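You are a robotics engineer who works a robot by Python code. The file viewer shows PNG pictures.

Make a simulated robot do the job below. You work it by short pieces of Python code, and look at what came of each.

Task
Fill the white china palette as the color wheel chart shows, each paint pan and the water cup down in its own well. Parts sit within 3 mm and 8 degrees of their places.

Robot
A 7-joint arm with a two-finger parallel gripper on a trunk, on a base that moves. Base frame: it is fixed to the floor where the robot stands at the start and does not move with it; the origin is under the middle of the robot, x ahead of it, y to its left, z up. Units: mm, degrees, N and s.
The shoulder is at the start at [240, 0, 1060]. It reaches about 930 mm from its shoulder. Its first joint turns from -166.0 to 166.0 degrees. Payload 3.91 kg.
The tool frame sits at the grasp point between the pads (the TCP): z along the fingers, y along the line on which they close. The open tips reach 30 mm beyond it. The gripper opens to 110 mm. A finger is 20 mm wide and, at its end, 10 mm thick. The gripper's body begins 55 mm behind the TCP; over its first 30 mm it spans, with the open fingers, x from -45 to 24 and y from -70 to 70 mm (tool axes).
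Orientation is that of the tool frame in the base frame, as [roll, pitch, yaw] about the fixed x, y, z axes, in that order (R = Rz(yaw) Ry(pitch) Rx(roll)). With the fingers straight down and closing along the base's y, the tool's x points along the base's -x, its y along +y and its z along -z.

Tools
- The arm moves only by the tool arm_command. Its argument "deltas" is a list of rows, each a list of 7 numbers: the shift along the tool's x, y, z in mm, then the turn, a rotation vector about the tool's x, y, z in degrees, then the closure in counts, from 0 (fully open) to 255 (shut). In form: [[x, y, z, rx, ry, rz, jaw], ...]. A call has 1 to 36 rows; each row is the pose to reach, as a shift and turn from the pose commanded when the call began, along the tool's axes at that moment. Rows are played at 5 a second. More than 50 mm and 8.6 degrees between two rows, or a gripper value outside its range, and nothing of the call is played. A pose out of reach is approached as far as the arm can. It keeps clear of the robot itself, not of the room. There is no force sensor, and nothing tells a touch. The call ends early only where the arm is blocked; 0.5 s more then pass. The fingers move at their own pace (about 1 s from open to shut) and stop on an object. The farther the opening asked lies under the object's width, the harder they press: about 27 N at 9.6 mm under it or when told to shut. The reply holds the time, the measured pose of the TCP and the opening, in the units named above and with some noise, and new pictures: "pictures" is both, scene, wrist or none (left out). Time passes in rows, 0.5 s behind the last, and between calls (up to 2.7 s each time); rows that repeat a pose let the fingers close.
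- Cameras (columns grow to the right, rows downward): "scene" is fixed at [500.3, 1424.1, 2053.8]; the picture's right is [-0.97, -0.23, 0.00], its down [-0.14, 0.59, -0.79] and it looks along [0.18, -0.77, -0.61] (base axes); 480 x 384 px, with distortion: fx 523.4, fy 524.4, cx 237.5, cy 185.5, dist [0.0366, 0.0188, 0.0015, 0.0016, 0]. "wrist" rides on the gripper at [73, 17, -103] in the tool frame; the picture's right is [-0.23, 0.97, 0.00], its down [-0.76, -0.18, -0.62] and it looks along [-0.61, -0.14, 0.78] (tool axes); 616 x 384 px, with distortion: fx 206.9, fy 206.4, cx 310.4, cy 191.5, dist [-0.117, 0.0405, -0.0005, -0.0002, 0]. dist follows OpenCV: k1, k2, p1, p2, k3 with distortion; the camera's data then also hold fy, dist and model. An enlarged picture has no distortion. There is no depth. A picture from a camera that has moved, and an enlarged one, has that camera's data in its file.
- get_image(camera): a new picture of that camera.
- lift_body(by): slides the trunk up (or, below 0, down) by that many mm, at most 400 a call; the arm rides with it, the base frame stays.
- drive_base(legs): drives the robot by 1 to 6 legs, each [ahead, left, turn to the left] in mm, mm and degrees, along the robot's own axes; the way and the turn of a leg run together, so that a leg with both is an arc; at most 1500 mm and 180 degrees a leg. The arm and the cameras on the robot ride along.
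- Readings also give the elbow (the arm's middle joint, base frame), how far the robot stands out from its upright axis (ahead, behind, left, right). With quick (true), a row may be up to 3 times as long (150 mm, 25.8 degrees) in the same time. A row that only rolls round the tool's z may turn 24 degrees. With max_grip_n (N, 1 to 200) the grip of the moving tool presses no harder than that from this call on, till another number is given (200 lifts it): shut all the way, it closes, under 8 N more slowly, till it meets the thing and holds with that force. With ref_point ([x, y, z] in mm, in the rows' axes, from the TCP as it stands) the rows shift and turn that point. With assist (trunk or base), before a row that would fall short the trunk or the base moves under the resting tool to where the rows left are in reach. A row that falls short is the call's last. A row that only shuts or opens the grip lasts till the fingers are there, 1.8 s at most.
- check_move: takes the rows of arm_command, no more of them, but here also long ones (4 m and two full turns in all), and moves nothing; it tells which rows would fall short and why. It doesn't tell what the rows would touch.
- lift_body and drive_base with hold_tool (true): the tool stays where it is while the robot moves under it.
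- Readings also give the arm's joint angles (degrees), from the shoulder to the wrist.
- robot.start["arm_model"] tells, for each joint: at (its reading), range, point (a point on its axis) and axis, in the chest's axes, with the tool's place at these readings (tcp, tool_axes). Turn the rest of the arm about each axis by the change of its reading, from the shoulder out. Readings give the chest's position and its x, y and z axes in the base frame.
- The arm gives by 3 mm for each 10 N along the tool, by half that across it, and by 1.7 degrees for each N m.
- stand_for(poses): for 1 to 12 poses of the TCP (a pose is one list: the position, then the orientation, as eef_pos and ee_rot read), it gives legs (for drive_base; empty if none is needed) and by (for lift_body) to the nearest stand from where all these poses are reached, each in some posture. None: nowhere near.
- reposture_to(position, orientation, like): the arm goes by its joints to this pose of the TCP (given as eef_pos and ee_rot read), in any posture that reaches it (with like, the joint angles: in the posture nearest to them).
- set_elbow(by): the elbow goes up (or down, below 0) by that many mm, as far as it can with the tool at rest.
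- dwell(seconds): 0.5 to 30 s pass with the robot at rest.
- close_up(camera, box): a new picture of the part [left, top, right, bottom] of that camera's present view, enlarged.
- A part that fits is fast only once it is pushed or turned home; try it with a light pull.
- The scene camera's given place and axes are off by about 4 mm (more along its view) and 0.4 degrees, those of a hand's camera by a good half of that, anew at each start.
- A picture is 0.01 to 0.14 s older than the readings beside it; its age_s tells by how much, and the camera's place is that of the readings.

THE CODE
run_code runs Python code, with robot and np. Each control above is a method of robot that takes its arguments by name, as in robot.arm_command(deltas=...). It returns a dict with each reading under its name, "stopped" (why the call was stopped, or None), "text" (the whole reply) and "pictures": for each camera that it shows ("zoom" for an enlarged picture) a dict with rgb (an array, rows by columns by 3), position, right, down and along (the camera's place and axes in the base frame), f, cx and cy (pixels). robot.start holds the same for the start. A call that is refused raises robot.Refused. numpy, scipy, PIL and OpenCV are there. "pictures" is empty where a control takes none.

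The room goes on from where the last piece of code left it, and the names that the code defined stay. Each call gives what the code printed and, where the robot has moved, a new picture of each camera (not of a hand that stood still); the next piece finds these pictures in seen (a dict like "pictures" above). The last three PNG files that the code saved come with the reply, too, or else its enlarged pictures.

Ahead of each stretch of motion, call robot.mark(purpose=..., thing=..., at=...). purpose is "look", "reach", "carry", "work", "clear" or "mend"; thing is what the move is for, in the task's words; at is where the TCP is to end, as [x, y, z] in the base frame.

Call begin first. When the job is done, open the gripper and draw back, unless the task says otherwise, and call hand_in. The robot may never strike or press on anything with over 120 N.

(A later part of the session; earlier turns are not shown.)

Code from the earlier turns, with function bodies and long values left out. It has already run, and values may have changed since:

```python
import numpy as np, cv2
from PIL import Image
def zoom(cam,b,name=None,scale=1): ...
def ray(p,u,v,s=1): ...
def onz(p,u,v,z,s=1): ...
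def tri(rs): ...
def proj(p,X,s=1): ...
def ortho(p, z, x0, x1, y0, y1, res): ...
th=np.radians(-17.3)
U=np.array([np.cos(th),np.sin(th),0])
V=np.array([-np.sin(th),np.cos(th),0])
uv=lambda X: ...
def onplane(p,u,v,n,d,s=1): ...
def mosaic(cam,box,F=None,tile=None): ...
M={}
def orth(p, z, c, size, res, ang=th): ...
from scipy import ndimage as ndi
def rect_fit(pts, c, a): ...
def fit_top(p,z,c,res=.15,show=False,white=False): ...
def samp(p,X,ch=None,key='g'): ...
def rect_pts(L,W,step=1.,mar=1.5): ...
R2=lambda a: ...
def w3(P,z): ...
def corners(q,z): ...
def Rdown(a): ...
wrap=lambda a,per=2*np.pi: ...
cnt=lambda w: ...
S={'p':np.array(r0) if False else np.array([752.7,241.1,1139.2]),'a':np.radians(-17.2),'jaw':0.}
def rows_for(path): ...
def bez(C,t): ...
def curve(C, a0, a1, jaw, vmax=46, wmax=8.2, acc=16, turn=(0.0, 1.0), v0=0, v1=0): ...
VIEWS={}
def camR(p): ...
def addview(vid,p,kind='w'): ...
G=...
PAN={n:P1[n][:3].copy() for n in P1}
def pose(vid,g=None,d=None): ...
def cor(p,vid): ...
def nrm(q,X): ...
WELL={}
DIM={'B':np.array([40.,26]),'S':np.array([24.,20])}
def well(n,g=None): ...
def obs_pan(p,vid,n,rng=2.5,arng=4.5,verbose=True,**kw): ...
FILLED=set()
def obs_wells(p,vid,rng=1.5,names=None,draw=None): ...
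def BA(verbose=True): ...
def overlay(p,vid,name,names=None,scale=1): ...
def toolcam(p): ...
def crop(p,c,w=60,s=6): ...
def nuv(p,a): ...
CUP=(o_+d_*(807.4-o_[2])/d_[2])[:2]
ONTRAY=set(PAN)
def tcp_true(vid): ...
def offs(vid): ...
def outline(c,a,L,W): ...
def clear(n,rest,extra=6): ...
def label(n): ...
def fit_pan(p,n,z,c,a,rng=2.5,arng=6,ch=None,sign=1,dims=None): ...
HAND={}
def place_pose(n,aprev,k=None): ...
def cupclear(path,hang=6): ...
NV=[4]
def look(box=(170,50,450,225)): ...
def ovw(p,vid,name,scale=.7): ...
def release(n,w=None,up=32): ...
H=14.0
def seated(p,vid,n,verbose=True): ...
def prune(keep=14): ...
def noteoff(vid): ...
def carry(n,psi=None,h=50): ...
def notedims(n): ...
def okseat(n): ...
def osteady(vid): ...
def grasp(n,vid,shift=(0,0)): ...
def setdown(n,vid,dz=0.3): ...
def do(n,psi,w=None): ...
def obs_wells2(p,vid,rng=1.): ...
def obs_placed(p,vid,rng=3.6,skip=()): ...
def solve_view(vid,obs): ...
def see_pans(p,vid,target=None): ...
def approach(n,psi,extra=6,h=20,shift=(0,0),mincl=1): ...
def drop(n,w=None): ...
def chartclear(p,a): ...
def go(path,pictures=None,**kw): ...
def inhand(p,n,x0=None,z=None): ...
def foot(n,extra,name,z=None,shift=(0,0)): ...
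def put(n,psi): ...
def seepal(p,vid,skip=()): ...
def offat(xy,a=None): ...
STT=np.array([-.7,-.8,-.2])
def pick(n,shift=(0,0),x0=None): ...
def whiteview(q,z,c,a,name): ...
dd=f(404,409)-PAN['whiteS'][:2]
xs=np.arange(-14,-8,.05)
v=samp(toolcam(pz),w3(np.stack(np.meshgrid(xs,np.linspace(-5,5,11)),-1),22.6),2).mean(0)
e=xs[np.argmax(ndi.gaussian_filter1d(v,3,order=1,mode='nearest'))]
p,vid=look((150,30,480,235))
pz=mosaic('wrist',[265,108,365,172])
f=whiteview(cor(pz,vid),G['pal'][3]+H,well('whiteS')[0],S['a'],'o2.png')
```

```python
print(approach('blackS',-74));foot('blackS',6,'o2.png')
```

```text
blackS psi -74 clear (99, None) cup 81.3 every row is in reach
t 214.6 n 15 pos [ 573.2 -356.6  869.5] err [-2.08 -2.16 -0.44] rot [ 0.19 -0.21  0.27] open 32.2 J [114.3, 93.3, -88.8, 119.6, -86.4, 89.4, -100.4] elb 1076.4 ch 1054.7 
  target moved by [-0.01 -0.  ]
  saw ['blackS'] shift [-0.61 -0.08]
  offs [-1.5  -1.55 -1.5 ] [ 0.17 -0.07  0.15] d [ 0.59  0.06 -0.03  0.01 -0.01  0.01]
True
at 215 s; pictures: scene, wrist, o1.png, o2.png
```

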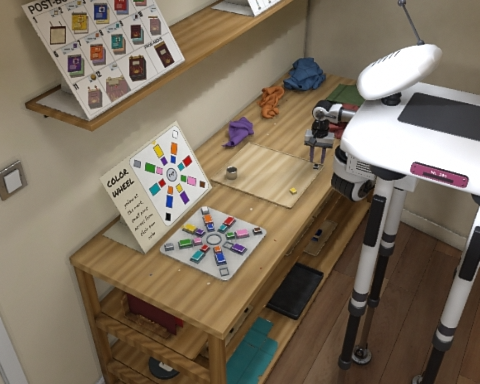

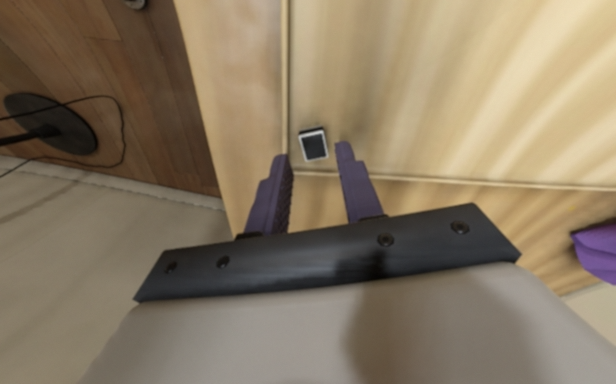

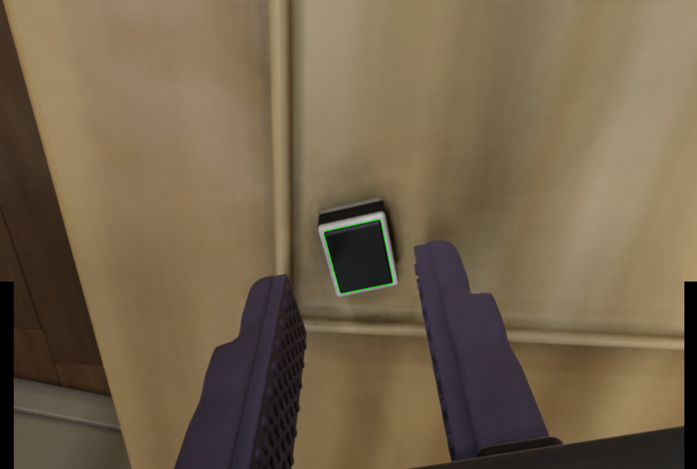

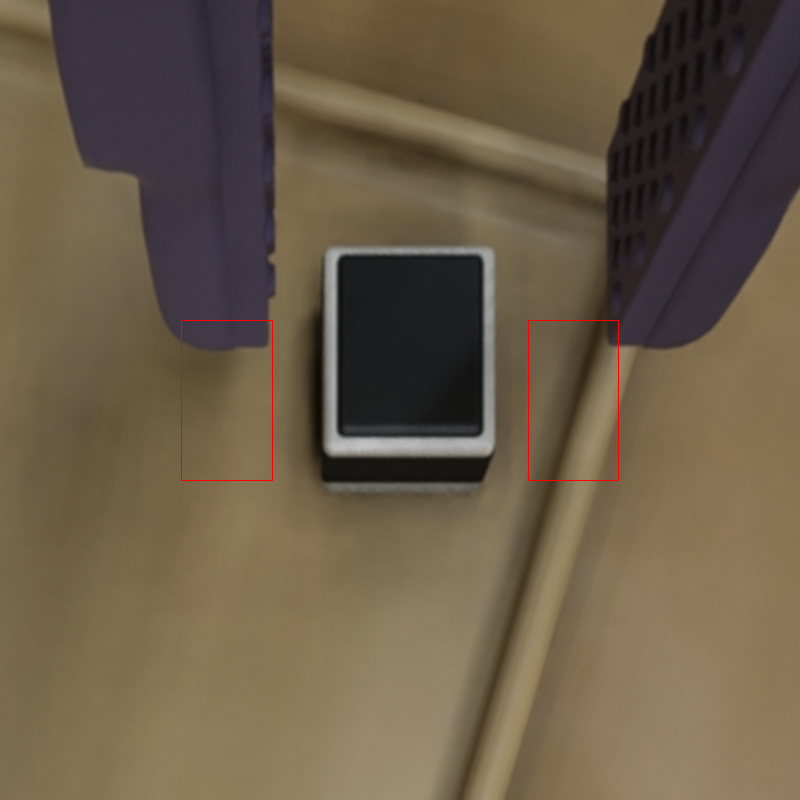

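```python
GD=6.2
do('blackS',-46)
GD=7.0
print(approach('yellowS',-31))
```

```text
dims [20.92 16.74] at [0. 0.]
t 216.9 n 5 pos [ 574.7 -355.   842.7] err [-0.81 -0.78 -1.43] rot [ 0.3  -0.01 -0.3 ] open 19.1 J [114.1, 91.7, -91.9, 119.9, -89.3, 87.5, -99.4] elb 1064.9 ch 1054.7 
  in hand blackS x -0.99 ang 0.31 len 21.1 rms [0.01 0.01] z 23.1 by size 22.1
  psi -46 cup 207.7 207.7 would fall short: row 8, 9, 10, 11, 12 (row 8: joint 4 at its end (1 is at the shoulder); short by 9.0 mm and 0.0 degrees; another posture of the arm reaches the last pose; with assist the robot looks for a place from which the rows are in reach)
Traceback (most recent call last):
  File "code67", line 2, in <module>
    do('blackS',-46)
    ~~^^^^^^^^^^^^^^
  File "code35", line 26, in do
    notedims(n);pick(n);put(n,psi);drop(n,w);STP.append(offs(S['vid'])[0]);okseat(n)
                        ~~~^^^^^^^
  File "code55", line 10, in put
    carry(n,psi)
    ~~~~~^^^^^^^
  File "code30", line 66, in carry
    assert 'every row' in ck and cupclear(path,7)>2
           ^^^^^^^^^^^^^^^^^^^^^^^^^^^^^^^^^^^^^^^^
AssertionError
at 217 s; pictures: scene, wrist, 742_zoom.png
```

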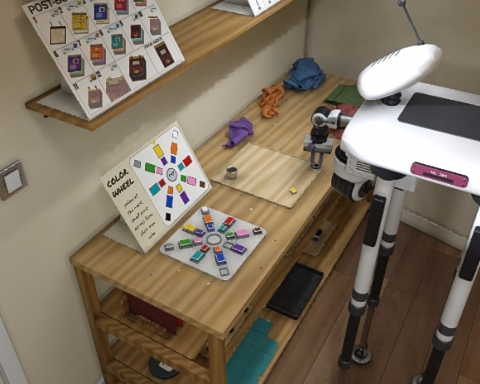

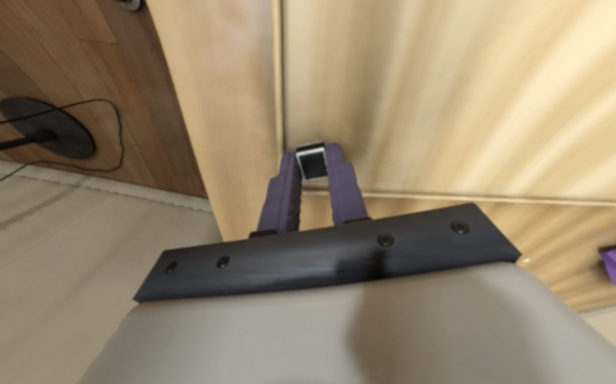

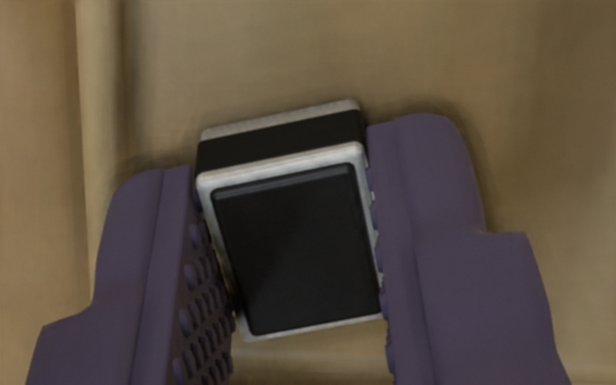

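```python
SHO=np.array([440.,44.])
def rmin(path):return min(np.linalg.norm(np.array(p)[:2]-SHO) for p,_,_ in path)
def carry(n,psi=None,h=50):
    xy,a=place_pose(n,S['a'],None if psi is None else th+np.radians(psi))
    t=np.r_[xy,G['pal'][3]+G['wd'][2]+7+(H-GD)+30]-offat(xy,a)
    for bow in (0,50,100,150,200):
        top=S['p'][2]+h;p0=np.r_[S['p'][:2],top];p1=np.r_[t[:2],top+5]
        path=curve([S['p'],p0,p0,(p0+p1)/2+bow*U,p1,p1,t],S['a'],a,S['jaw'],turn=(.05,.95))
        if rmin(path)>295:break
    ck=robot.check_move(deltas=rows_for(path))['text'];print('  psi',round(np.degrees(a-th)),'bow',bow,'cup',cupclear(path,7),ck)
    assert 'every row' in ck and cupclear(path,7)>2
    robot.mark(purpose='carry',thing=label(n),at=[round(float(x),1) for x in t-[0,0,12]])
    return go(path)
def approach(n,psi,extra=6,h=20):
    a=th+np.radians(psi);a+=wrap(PAN[n][2]-a,np.pi);W=DIM[n[-1]][1]
    t=np.r_[PAN[n][:2],G['zt'][0]+h+30]-offat(PAN[n][:2]);j=cnt(W+2*extra)
    for bow in (0,40,80,120,160):
        p0=S['p']+[0,0,20];p1=t+[0,0,28]
        path=curve([S['p'],p0,(p0+p1)/2+bow*U,p1,t],S['a'],a,j,turn=(0,.97))
        if rmin(path)>288:break
    ck=robot.check_move(deltas=rows_for(path))['text'];print(' ',n,'bow',bow,rmin(path),'cup',cupclear(path,0),ck)
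    assert 'every row' in ck and cupclear(path,0)>6
    robot.mark(purpose='reach',thing=label(n),at=[round(float(x),1) for x in t-[0,0,h+GD]])
    go(path)
    p,vid=look((190,60,430,225));got=see_pans(p,vid,n)
    print('  offs',offs(vid)[0],np.degrees(offs(vid)[1]),'d',VIEWS[vid]['d'])
    overlay(p,vid,'o1.png',ONTRAY,.55)
    return n in got
GD=7.0
put('blackS',-46);drop('blackS');okseat('blackS')
print(approach('yellowS',-31))
```

```text
psi -46 bow 150 cup 164.8 every row is in reach
t 221.2 n 19 pos [804.2 291.4 859.4] err [-1.53 -0.54  0.86] rot [0.22 0.23 0.04] open 19.1 J [6.4, 99.9, -94.8, 116.0, -82.9, 81.3, -25.7] elb 1114.9 ch 1055.0 
  in hand blackS x -0.98 ang 0.18 len 21.02 rms [0.01 0.01] z 23.1 by size 22.5
  landmarks [] edges 11 / 11 med 0.03 offs [-0.28 -0.73 -0.34] [0.   0.11 0.09] d [ 0.98  0.06 -1.47  0.02 -0.04  0.16]
  correction [ -0.02  -0.13 -12.19] -0.12
t 222.2 n 3 pos [804.1 291.8 846.4] err [-1.61 -0.01  0.05] rot [0.09 0.27 0.16] open 19.2 J [6.2, 99.1, -96.2, 116.0, -84.3, 80.4, -25.4] elb 1106.1 ch 1055.0 
  in hand blackS x -0.98 ang 0.18 len 21.02 rms [0.01 0.01] z 23.1 by size 22.5
t 223.8 n 4 pos [803.3 292.2 878. ] err [-2.41  0.39 -0.35] rot [0.09 0.27 0.16] open 32.2 J [6.7, 101.3, -92.7, 115.9, -80.7, 82.6, -26.0] elb 1122.3 ch 1055.0 
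  landmarks ['blueB'] edges 15 / 15 med 0.11 offs [-0.46  0.03 -0.25] [0.09 0.34 0.03] d [ 0.56  0.89 -0.65  0.03  0.13 -0.06]
  seated blackS off [ 0.42 -0.38] ang -0.21 size [20.97 16.81] dz by size 0.5 e 0.01 cover 100
  yellowS bow 120 295.317997552381 cup 182.7 every row is in reach
t 226.9 n 14 pos [ 642.3 -172.6  868.8] err [-2.54 -0.65 -1.14] rot [-0.15 -0.13 -0.24] open 32.2 J [101.3, 93.3, -87.4, 142.7, -86.1, 88.9, -107.1] elb 1077.2 ch 1056.4 
  target moved by [ 0.01 -0.  ]
  saw ['yellowS'] shift [ 1.01 -0.41]
  offs [-1.66 -0.81 -0.52] [-0.07 -0.16 -0.23] d [-0.83  0.15 -0.58  0.01  0.02 -0.02]
True
at 227 s; pictures: scene, wrist, o2.png, o3.png, o1.png
```

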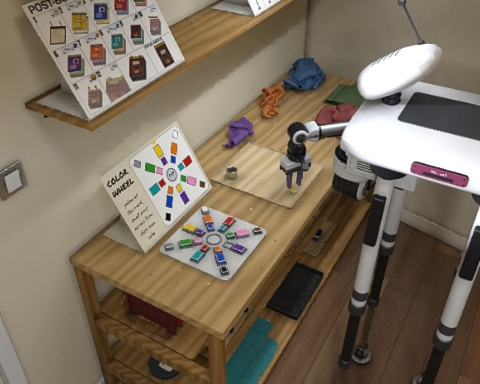

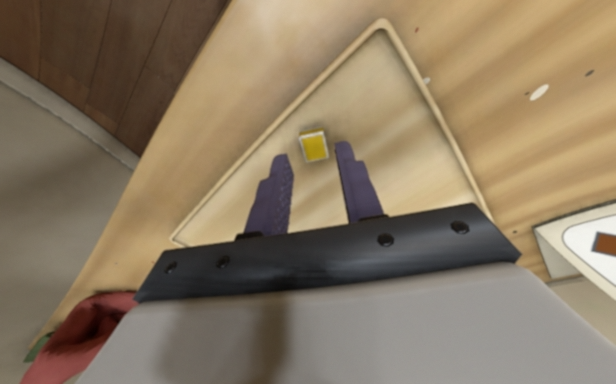

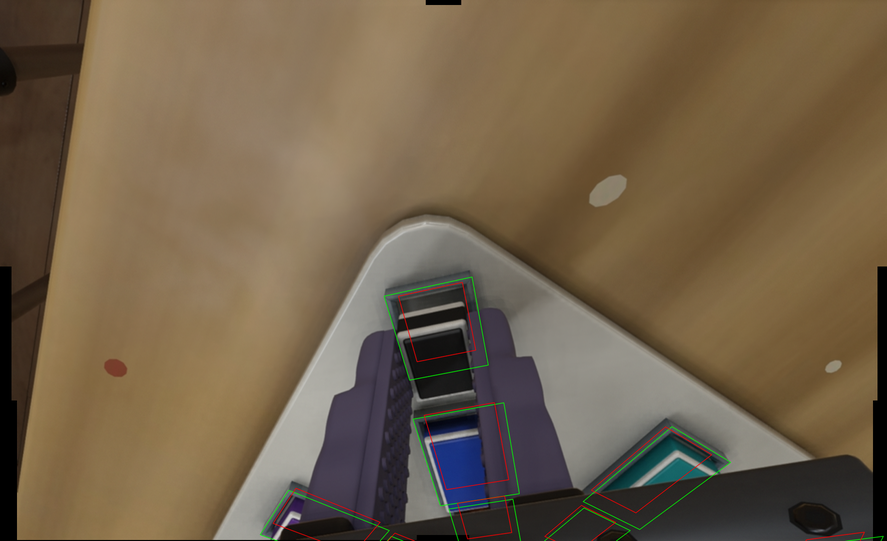

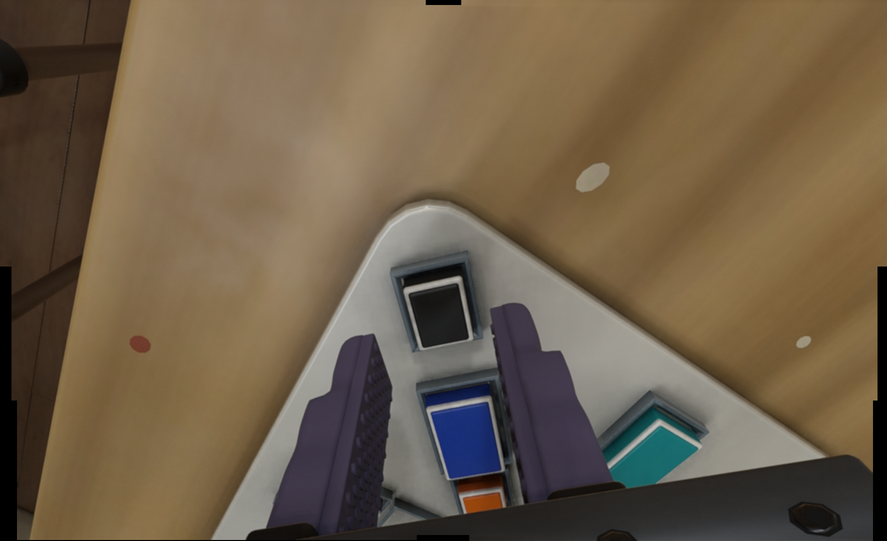

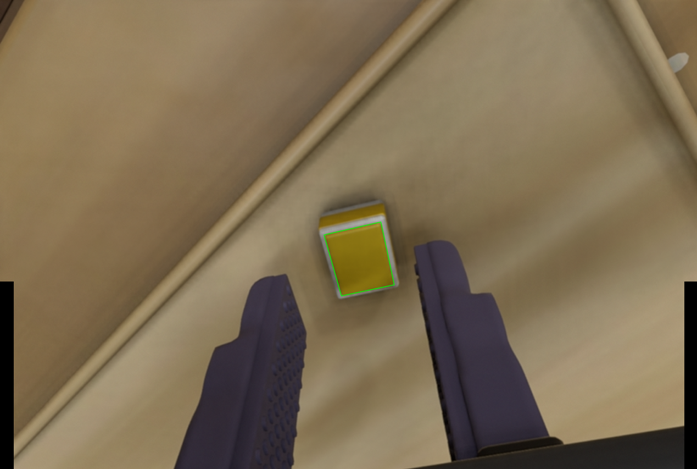

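```python
do('yellowS',-1,28)
ims=[]
for k in('cup1','cup2','cup3'):
    pc,vc=M[k];q=cor(pc,vc);o,f=orth(q,G['zt'][0]-14+36,CUP,90,.18,th);ims.append(o);print(k,uv(q['position']-np.r_[CUP,G['zt'][0]-14]))
Image.fromarray(np.hstack(ims)).save('o1.png')
```

```text
dims [21.   16.84] at [ 0. -0.]
t 229.2 n 5 pos [ 645.  -172.1  844.2] err [-0.13 -0.15  1.16] rot [-0.28  0.02  0.26] open 19.3 J [100.7, 91.4, -91.7, 142.7, -90.7, 87.9, -107.2] elb 1060.8 ch 1053.8 
  in hand yellowS x 0.08 ang 0.34 len 21.1 rms [0.01 0.02] z 22.6 by size 22.1
  psi -1 bow 100 cup 174.4 every row is in reach
t 232.3 n 13 pos [820.3 169.9 858.9] err [-1.07  0.09  0.36] rot [-0.29  0.09  0.02] open 19.3 J [26.3, 96.0, -92.0, 123.9, -86.1, 85.2, -81.9] elb 1093.7 ch 1055.9 
  in hand yellowS x 0.06 ang -0.04 len 21.1 rms [0.01 0.06] z 22.6 by size 22.0
  landmarks ['blueB', 'tealB', 'purpleB', 'pinkB', 'orangeS', 'redS'] edges 27 / 27 med 0.08 offs [ 0.33 -0.27 -1.23] [-0.18 -0.07  0.04] d [ 1.99 -0.08  0.41  0.03 -0.03  0.07]
  correction [ -0.2   -0.19 -12.42] -0.22
t 233.2 n 4 pos [820.  169.9 846.7] err [-1.17  0.28  0.57] rot [-0.06  0.13  0.24] open 19.3 J [26.2, 95.3, -93.5, 123.7, -87.4, 84.4, -82.0] elb 1086.7 ch 1055.9 
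  in hand yellowS x 0.07 ang 0.55 len 21.1 rms [0.01 0.06] z 22.6 by size 22.1
t 234.6 n 4 pos [820.5 169.2 878.2] err [-0.67 -0.42  0.07] rot [-0.09  0.03 -0.26] open 28.0 J [26.8, 97.5, -89.5, 123.7, -83.4, 86.4, -82.0] elb 1105.4 ch 1055.9 
  landmarks ['blueB', 'redB', 'tealB', 'purpleB', 'pinkB', 'brownS', 'orangeS', 'redS'] edges 32 / 32 med 0.09 offs [-0.09 -1.23 -0.9 ] [-0.14  0.03 -0.27] d [ 0.04  0.46 -2.41  0.1   0.01 -0.03]
  seated yellowS off [-0.16 -0.41] ang -0.23 size [20.93 16.82] dz by size 0.4 e 0.01 cover 100
cup1 [-68.5   76.66 166.21]
cup2 [-99.9  -57.02 166.69]
cup3 [ 67.39 -31.12 165.1 ]
at 235 s; pictures: scene, wrist, o2.png, o3.png, o1.png
```

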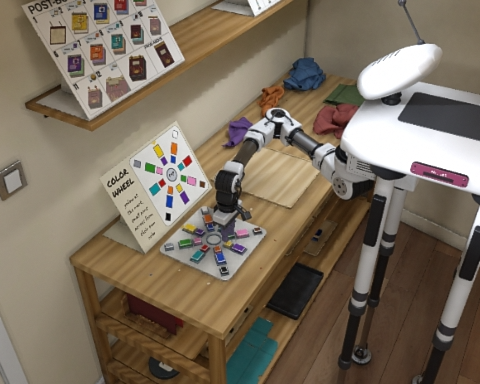

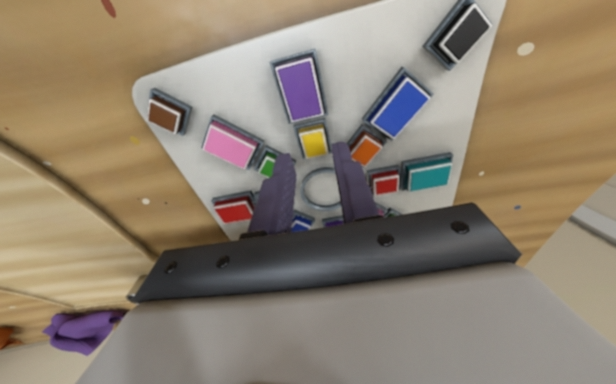

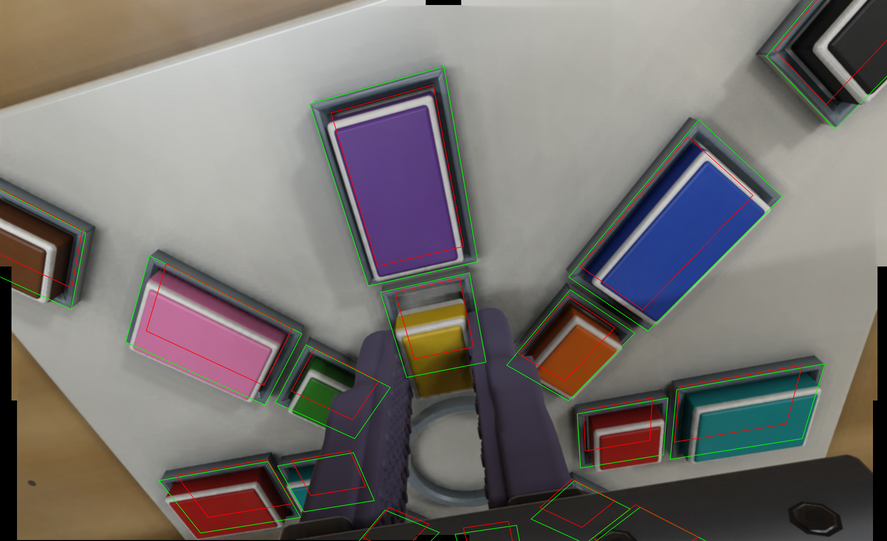

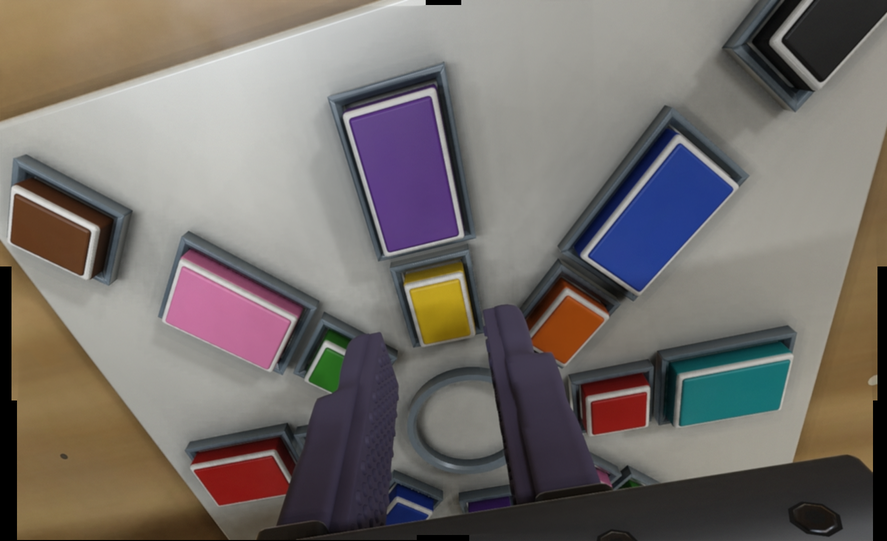

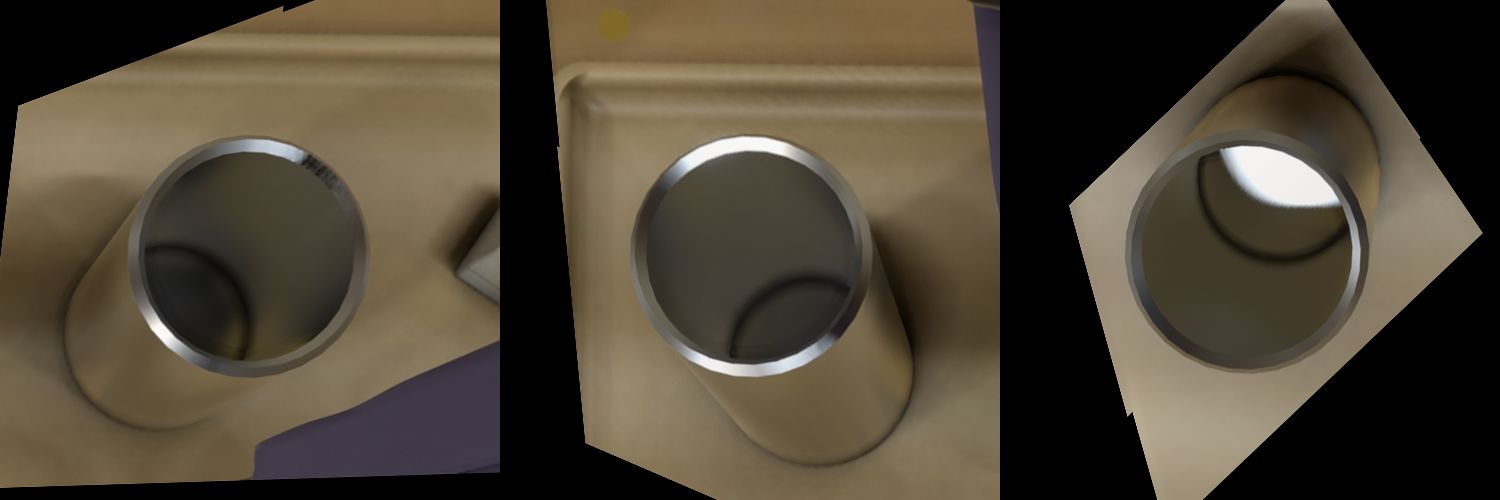

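```python
def circ(o,res,r,col=(0,255,0),c=(0,0)):
    n=o.shape[0];cv2.circle(o,(int(((n-1)/2+c[0]/res)*16),int(((n-1)/2+c[1]/res)*16)),int(r/res*16),col,1,cv2.LINE_AA,4)
pr=mosaic('wrist',[275,150,370,225]);o,_=orth(cor(pr,S['vid']),G['pal'][3]+G['wd'][2],G['pal'][:2],70,.1,th);circ(o,.1,25.6);Image.fromarray(o).save('o2.png')
CUP=CUP-.5*U[:2];zf=G['zt'][0]-14
t=np.r_[CUP,zf+36+16+30]-STT
path=curve([S['p'],S['p']+[0,0,25],t+[0,0,35],t],S['a'],S['a'],cnt(58))
ck=robot.check_move(deltas=rows_for(path))['text'];print(ck,cupclear(path,0));assert 'every row' in ck
robot.mark(purpose='reach',thing='water cup',at=[round(float(x),1) for x in t-[0,0,36]])
go(path);p,vid=look((230,90,400,215))
o,f=orth(cor(p,vid),zf+36,CUP,70,.1,S['a']);circ(o,.1,21.8);Image.fromarray(o).save('o1.png');print(offs(vid))
```

```text
every row is in reach 14.9
t 237.5 n 12 pos [ 897.6 -225.1  889. ] err [-2.33 -2.09  1.06] rot [-0.06  0.13 -0.16] open 58.5 J [61.4, 93.1, -87.9, 96.3, -86.6, 91.9, -143.8] elb 1079.2 ch 1059.0 
(array([-1.69, -3.01, -0.25]), array([ 0.  ,  0.  , -0.01]))
at 237 s; pictures: scene, wrist, o2.png, o1.png
```

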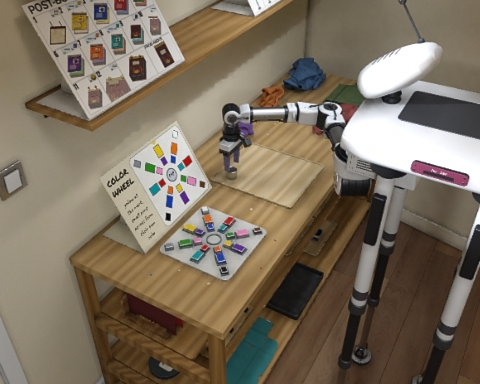

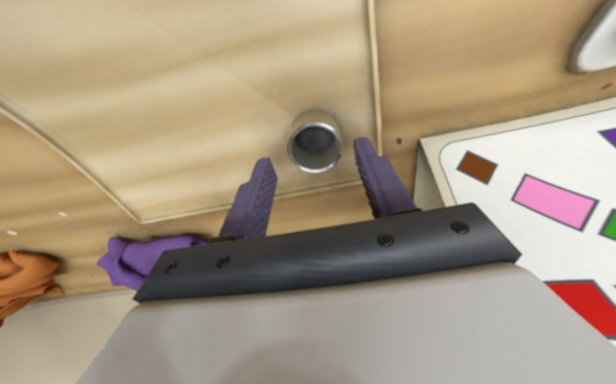

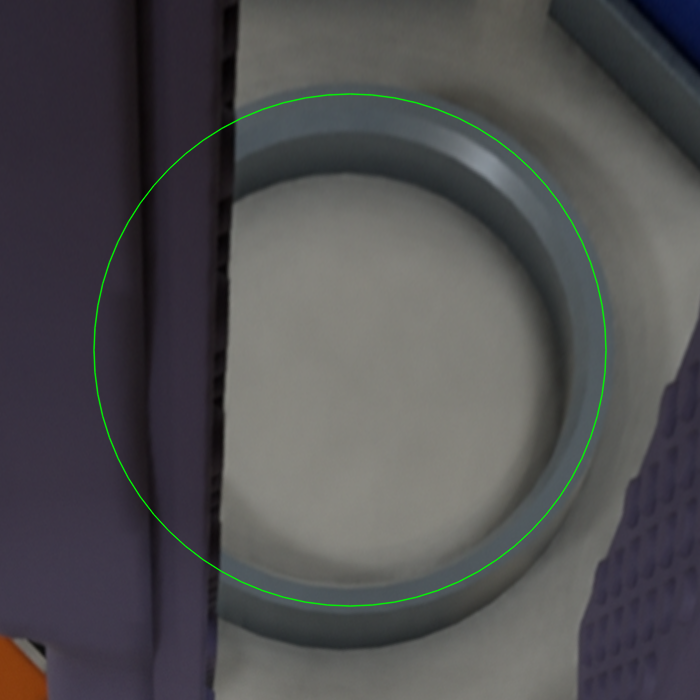

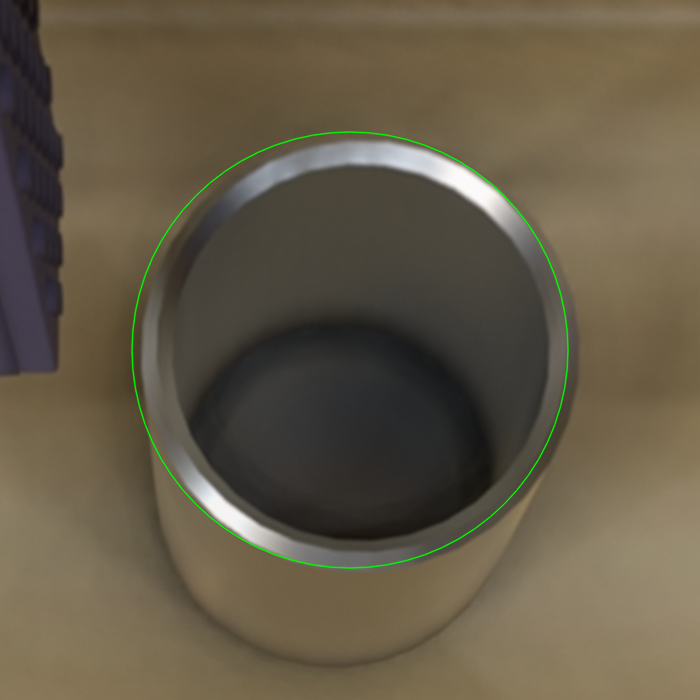

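```python
dd=f(360,355)-CUP;VIEWS[vid]['d'][:2]-=.7*dd;CUP=CUP+.3*dd
o,e=osteady(vid);t=np.r_[CUP,zf+17+30]-o
robot.mark(purpose='reach',thing='water cup',at=[round(float(x),1) for x in t])
r=go(curve([S['p'],np.r_[t[:2],(t[2]+S['p'][2])/2],t],S['a'],S['a'],S['jaw'],acc=9)+[(t,S['a'],cnt(37))])
pz=mosaic('wrist',[260,105,370,210]);o,f=orth(toolcam(pz),11,[0,0],70,.1,np.pi);circ(o,.1,21.8);Image.fromarray(o).save('o1.png')
```

```text
t 239.3 n 5 pos [ 899.1 -224.2  851.3] err [-0.69 -1.43 -1.66] rot [-0.16  0.16 -0.16] open 43.0 J [61.4, 90.7, -90.9, 96.8, -89.4, 89.1, -143.4] elb 1063.3 ch 1059.0
at 239 s; pictures: scene, wrist, o1.png
```

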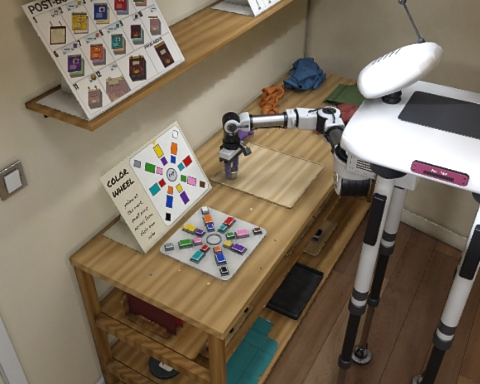

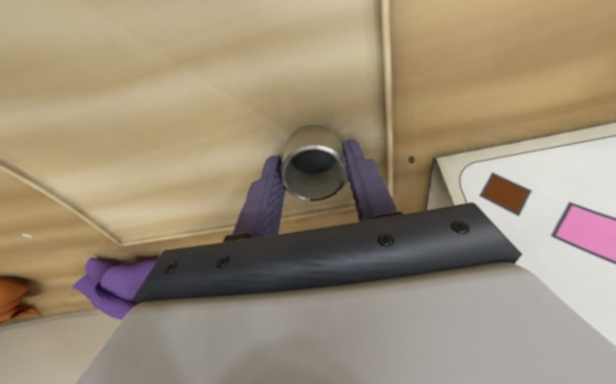

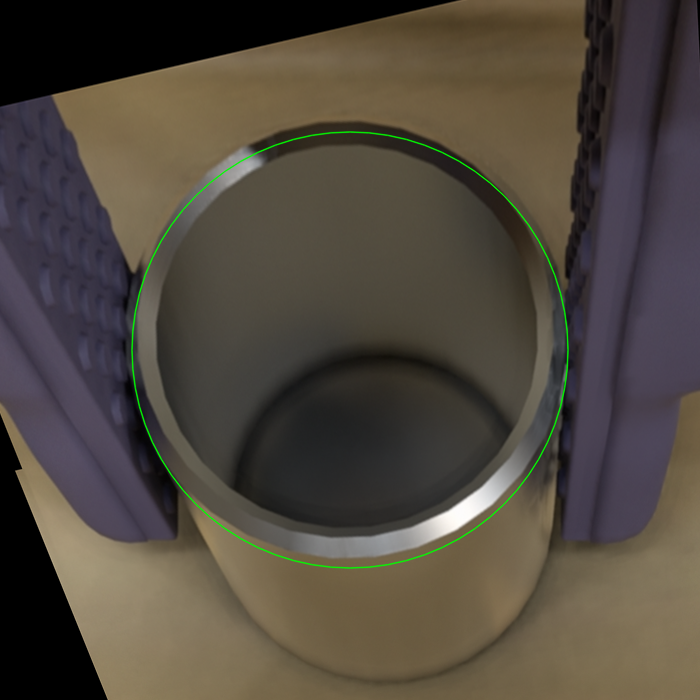

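```python
HAND.update(n='cup',xy=np.array([-.8,-.2]),a=0.);ZB=46.3;CUP0=CUP;CUP=None
xy=G['pal'][:2]-(Rdown(S['a'])@np.r_[HAND['xy'],0])[:2]
t=np.r_[xy,G['pal'][3]+G['wd'][2]+7+ZB]-offat(xy)
top=S['p'][2]+52;p0=np.r_[S['p'][:2],top];p1=np.r_[t[:2],top+8]
path=curve([S['p'],p0,p0,p1,p1,t],S['a'],S['a'],S['jaw'],acc=13)
ck=robot.check_move(deltas=rows_for(path))['text'];print(ck);assert 'every row' in ck
robot.mark(purpose='carry',thing='water cup',at=[round(float(x),1) for x in t-[0,0,12.5]])
go(path);p,vid=look((150,30,480,235));print(seepal(p,vid));ovw(p,vid,'o2.png',.5)
pz=mosaic('wrist',[260,105,370,210]);o,f=orth(toolcam(pz),11,[0,0],80,.1,np.pi);circ(o,.1,21.8,c=(-.3,-1.1));Image.fromarray(o).save('o1.png')
```

```text
every row is in reach
t 242.3 n 13 pos [874.1 151.3 868.3] err [-1.46 -0.71  0.46] rot [-0.16  0.16 -0.16] open 43.0 J [26.1, 95.4, -91.4, 114.7, -85.6, 86.5, -90.5] elb 1092.3 ch 1059.0 
  landmarks ['redB', 'tealB', 'pinkB', 'greenS', 'orangeS', 'redS', 'tealS', 'yellowS'] edges 24 / 26 med 0.07 offs [-0.63  0.59 -0.74] [ 0.05  0.07 -0.22] d [ 1.1   0.67 -0.12  0.05  0.01  0.04]
True
at 242 s; pictures: scene, wrist, o2.png, o1.png
```

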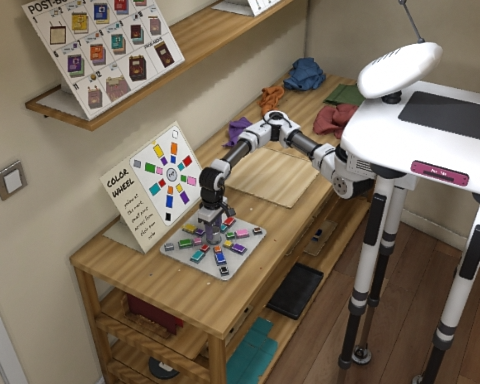

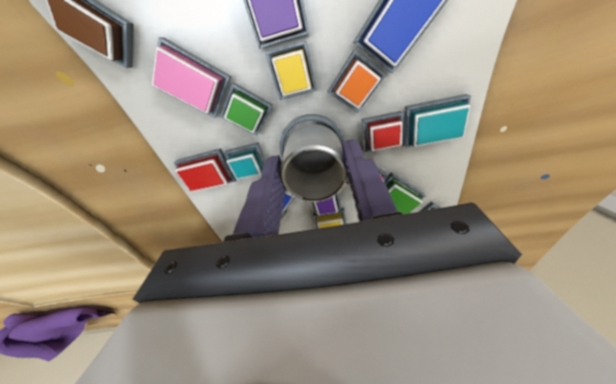

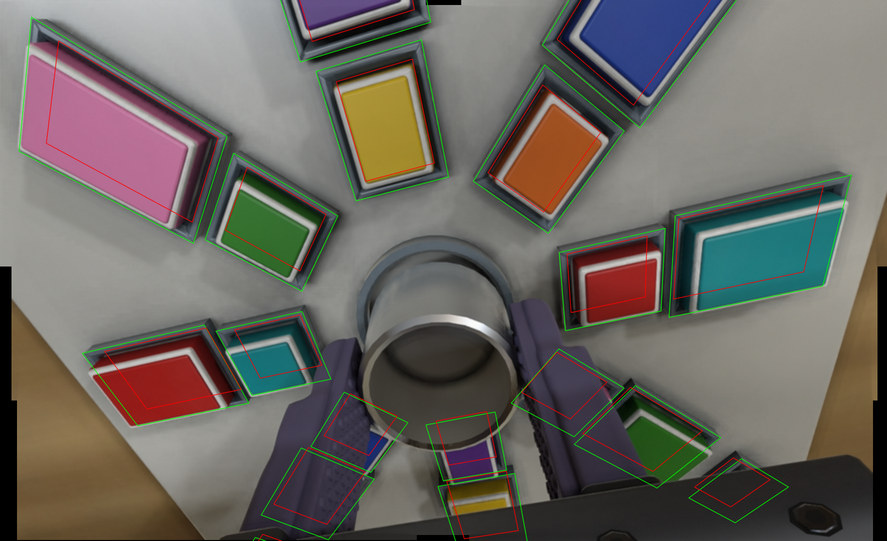

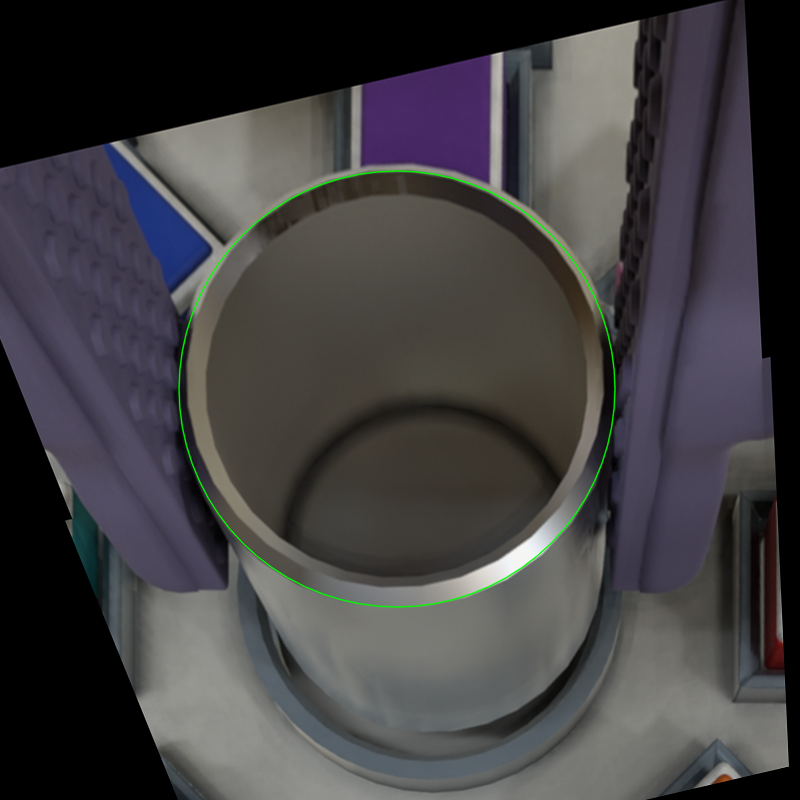

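```python
o,e=osteady(vid);t=np.r_[xy,G['pal'][3]+ZB+.2]-o;print(t-S['p'])
robot.mark(purpose='carry',thing='water cup',at=[round(float(x),1) for x in t])
up=np.r_[t[:2],S['p'][2]-2];go(curve([S['p'],up,up,t],S['a'],S['a'],S['jaw'],acc=3.5))
pz=mosaic('wrist',[260,105,370,210]);o,f=orth(toolcam(pz),11,[0,0],90,.1,np.pi);circ(o,.1,21.8,c=(-.3,-1.1));Image.fromarray(o).save('o1.png')
```

```text
[  0.11  -0.44 -12.29]
t 243.2 n 3 pos [874.8 151.4 855.2] err [-0.87 -0.17 -0.35] rot [-0.16  0.16 -0.16] open 43.0 J [26.2, 94.6, -92.7, 114.7, -86.8, 85.7, -90.6] elb 1084.8 ch 1058.9
at 243 s; pictures: scene, wrist, o1.png
```

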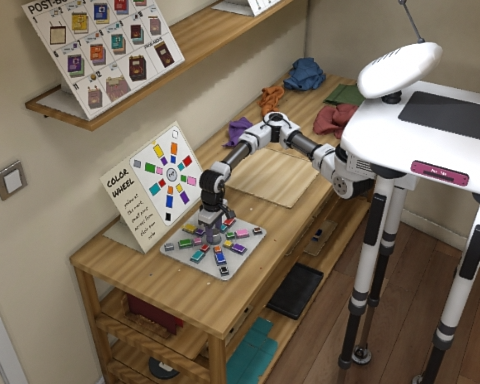

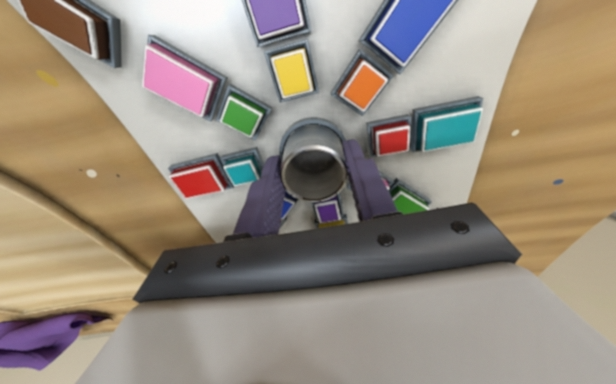

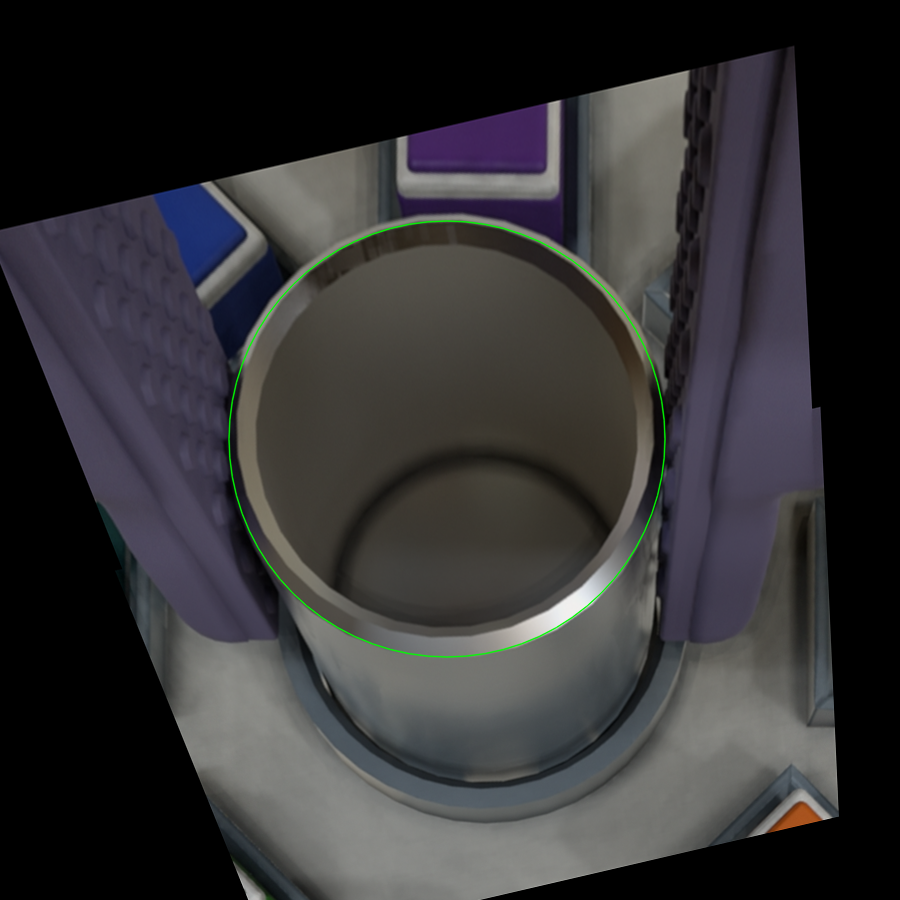

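```python
end=730*U+398*V+[0,0,1075]
path=[(S['p'],S['a'],cnt(56))]+curve([S['p'],S['p']+[0,0,90],S['p']+[0,0,140],end],S['a'],S['a'],cnt(56),acc=14)
path=[(p,a,0. if p[2]>900 else j) for p,a,j in path]
ck=robot.check_move(deltas=rows_for(path))['text'];print(ck);assert 'every row' in ck
robot.mark(purpose='clear',thing='water cup',at=[round(float(x),1) for x in end])
go(path);FILLED.add('cup')
NV[0]+=1;vid='vend';p=mosaic('wrist',[195,55,430,235]);addview(vid,p);print(seepal(p,vid))
o,_=orth(cor(p,vid),G['pal'][3]+H,G['pal'][:2],300,.28,G['pal'][2]);Image.fromarray(o).save('o1.png')
ps=mosaic('scene',[150,195,280,295]);Image.fromarray(ps['rgb']).resize((1170,898),Image.LANCZOS).save('o2.png')
qs=cor(ps,'s');qw=cor(p,vid);z=G['pal'][3]+H;un=lambda v:v/np.linalg.norm(v)
for n in WELL:
    if n=='whiteS':continue
    c,a=well(n);r1=fit_pan(qs,n,z,c,a,2.4,3);r2=fit_pan(qw,n,z,c,a,2.4,3)
    X=np.array([tri([(qs['position'],un(A-qs['position'])),(qw['position'],un(B-qw['position']))])[0] for A,B in zip(corners(r1[0],z),corners(r2[0],z))])
    print(n.ljust(8),'off',R2(a).T@(r2[0][:2]-c),'ang',round(np.degrees(r2[0][2]-a),1),'top',(X[:,2]-G['pal'][3]).round(1),'cover',int(r1[2]),int(r2[2]))
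```

```text
every row is in reach
t 246.1 n 10 pos [ 813.8  163.  1076.8] err [-1.53  0.09  1.8 ] rot [ 0.06 -0.13 -0.26] open 109.8 J [28.2, 110.5, -67.4, 114.3, -61.7, 100.6, -85.9] elb 1199.1 ch 1058.9 
  landmarks ['blueB', 'orangeB', 'yellowB', 'greenB', 'redB', 'tealB', 'pinkB', 'greyS', 'pinkS', 'greenS', 'brownS', 'orangeS', 'redS', 'tealS', 'blueS', 'purpleS', 'yellowS'] edges 51 / 52 med 0.1 offs [-0.71 -0.84  0.44] [ 0.11 -0.19 -0.3 ] d [-0.06 -0.51 -0.9   0.01 -0.01  0.  ]
True
yellowB  off [-0.55 -0.53] ang 0.1 top [13.8 13.8 13.6 13.6] cover 96 100
purpleS  off [-0.54  0.03] ang 0.4 top [13.9 13.9 13.9 13.9] cover 100 100
orangeB  off [ 0.21 -0.63] ang 0.0 top [13.6 13.9 13.8 13.4] cover 82 100
blueS    off [-0.32  0.31] ang 0.1 top [13.7 13.9 13.8 13.5] cover 85 100
redB     off [ 0.43 -0.04] ang 0.0 top [14.3 14.  14.1 14.3] cover 100 100
tealS    off [0.34 0.3 ] ang 0.2 top [13.5 14.  14.  13.5] cover 100 100
pinkB    off [ 0.47 -0.52] ang -0.0 top [13.7 13.9 13.8 13.7] cover 65 100
greenS   off [-0.34 -0.55] ang 0.1 top [14.  14.2 14.  13.8] cover 100 100
purpleB  off [-0.46 -0.14] ang 0.1 top [13.8 13.8 13.7 13.8] cover 100 0
yellowS  off [-0.26 -0.38] ang -0.3 top [13.6 13.3 13.7 13.9] cover 100 100
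blueB    off [-0.46  0.56] ang 0.1 top [13.7 13.5 13.6 13.8] cover 100 100
orangeS  off [-0.03  0.27] ang -0.0 top [13.7 13.7 13.9 13.9] cover 100 100
tealB    off [-0.43  0.04] ang 0.1 top [13.8 13.6 13.6 13.9] cover 100 100
redS     off [0.18 0.41] ang -0.3 top [13.8 13.7 13.7 13.8] cover 100 100
greenB   off [-0.36 -0.37] ang 0.0 top [13.9 13.7 13.9 14.1] cover 100 100
pinkS    off [-0.54 -0.32] ang 0.3 top [13.9 13.7 13.6 13.8] cover 0 100
brownS   off [-0.49  0.21] ang 0.1 top [14.1 14.3 13.8 13.7] cover 100 100
code23:4: RuntimeWarning: All-NaN slice encountered
  col=np.nanmedian(samp(p,w3(c+np.random.RandomState(0).uniform(-3,3,(30,2)),z)),0);ch=int(np.argmin(col))
blackS   off [-1.06  3.22] ang -3.0 top [11.9 11.6 11.  11.3] cover 100 0
greyS    off [-0.41  0.41] ang -0.1 top [14.  13.9 13.9 14.1] cover 50 100
at 246 s; pictures: scene, wrist, o1.png, o2.png
```

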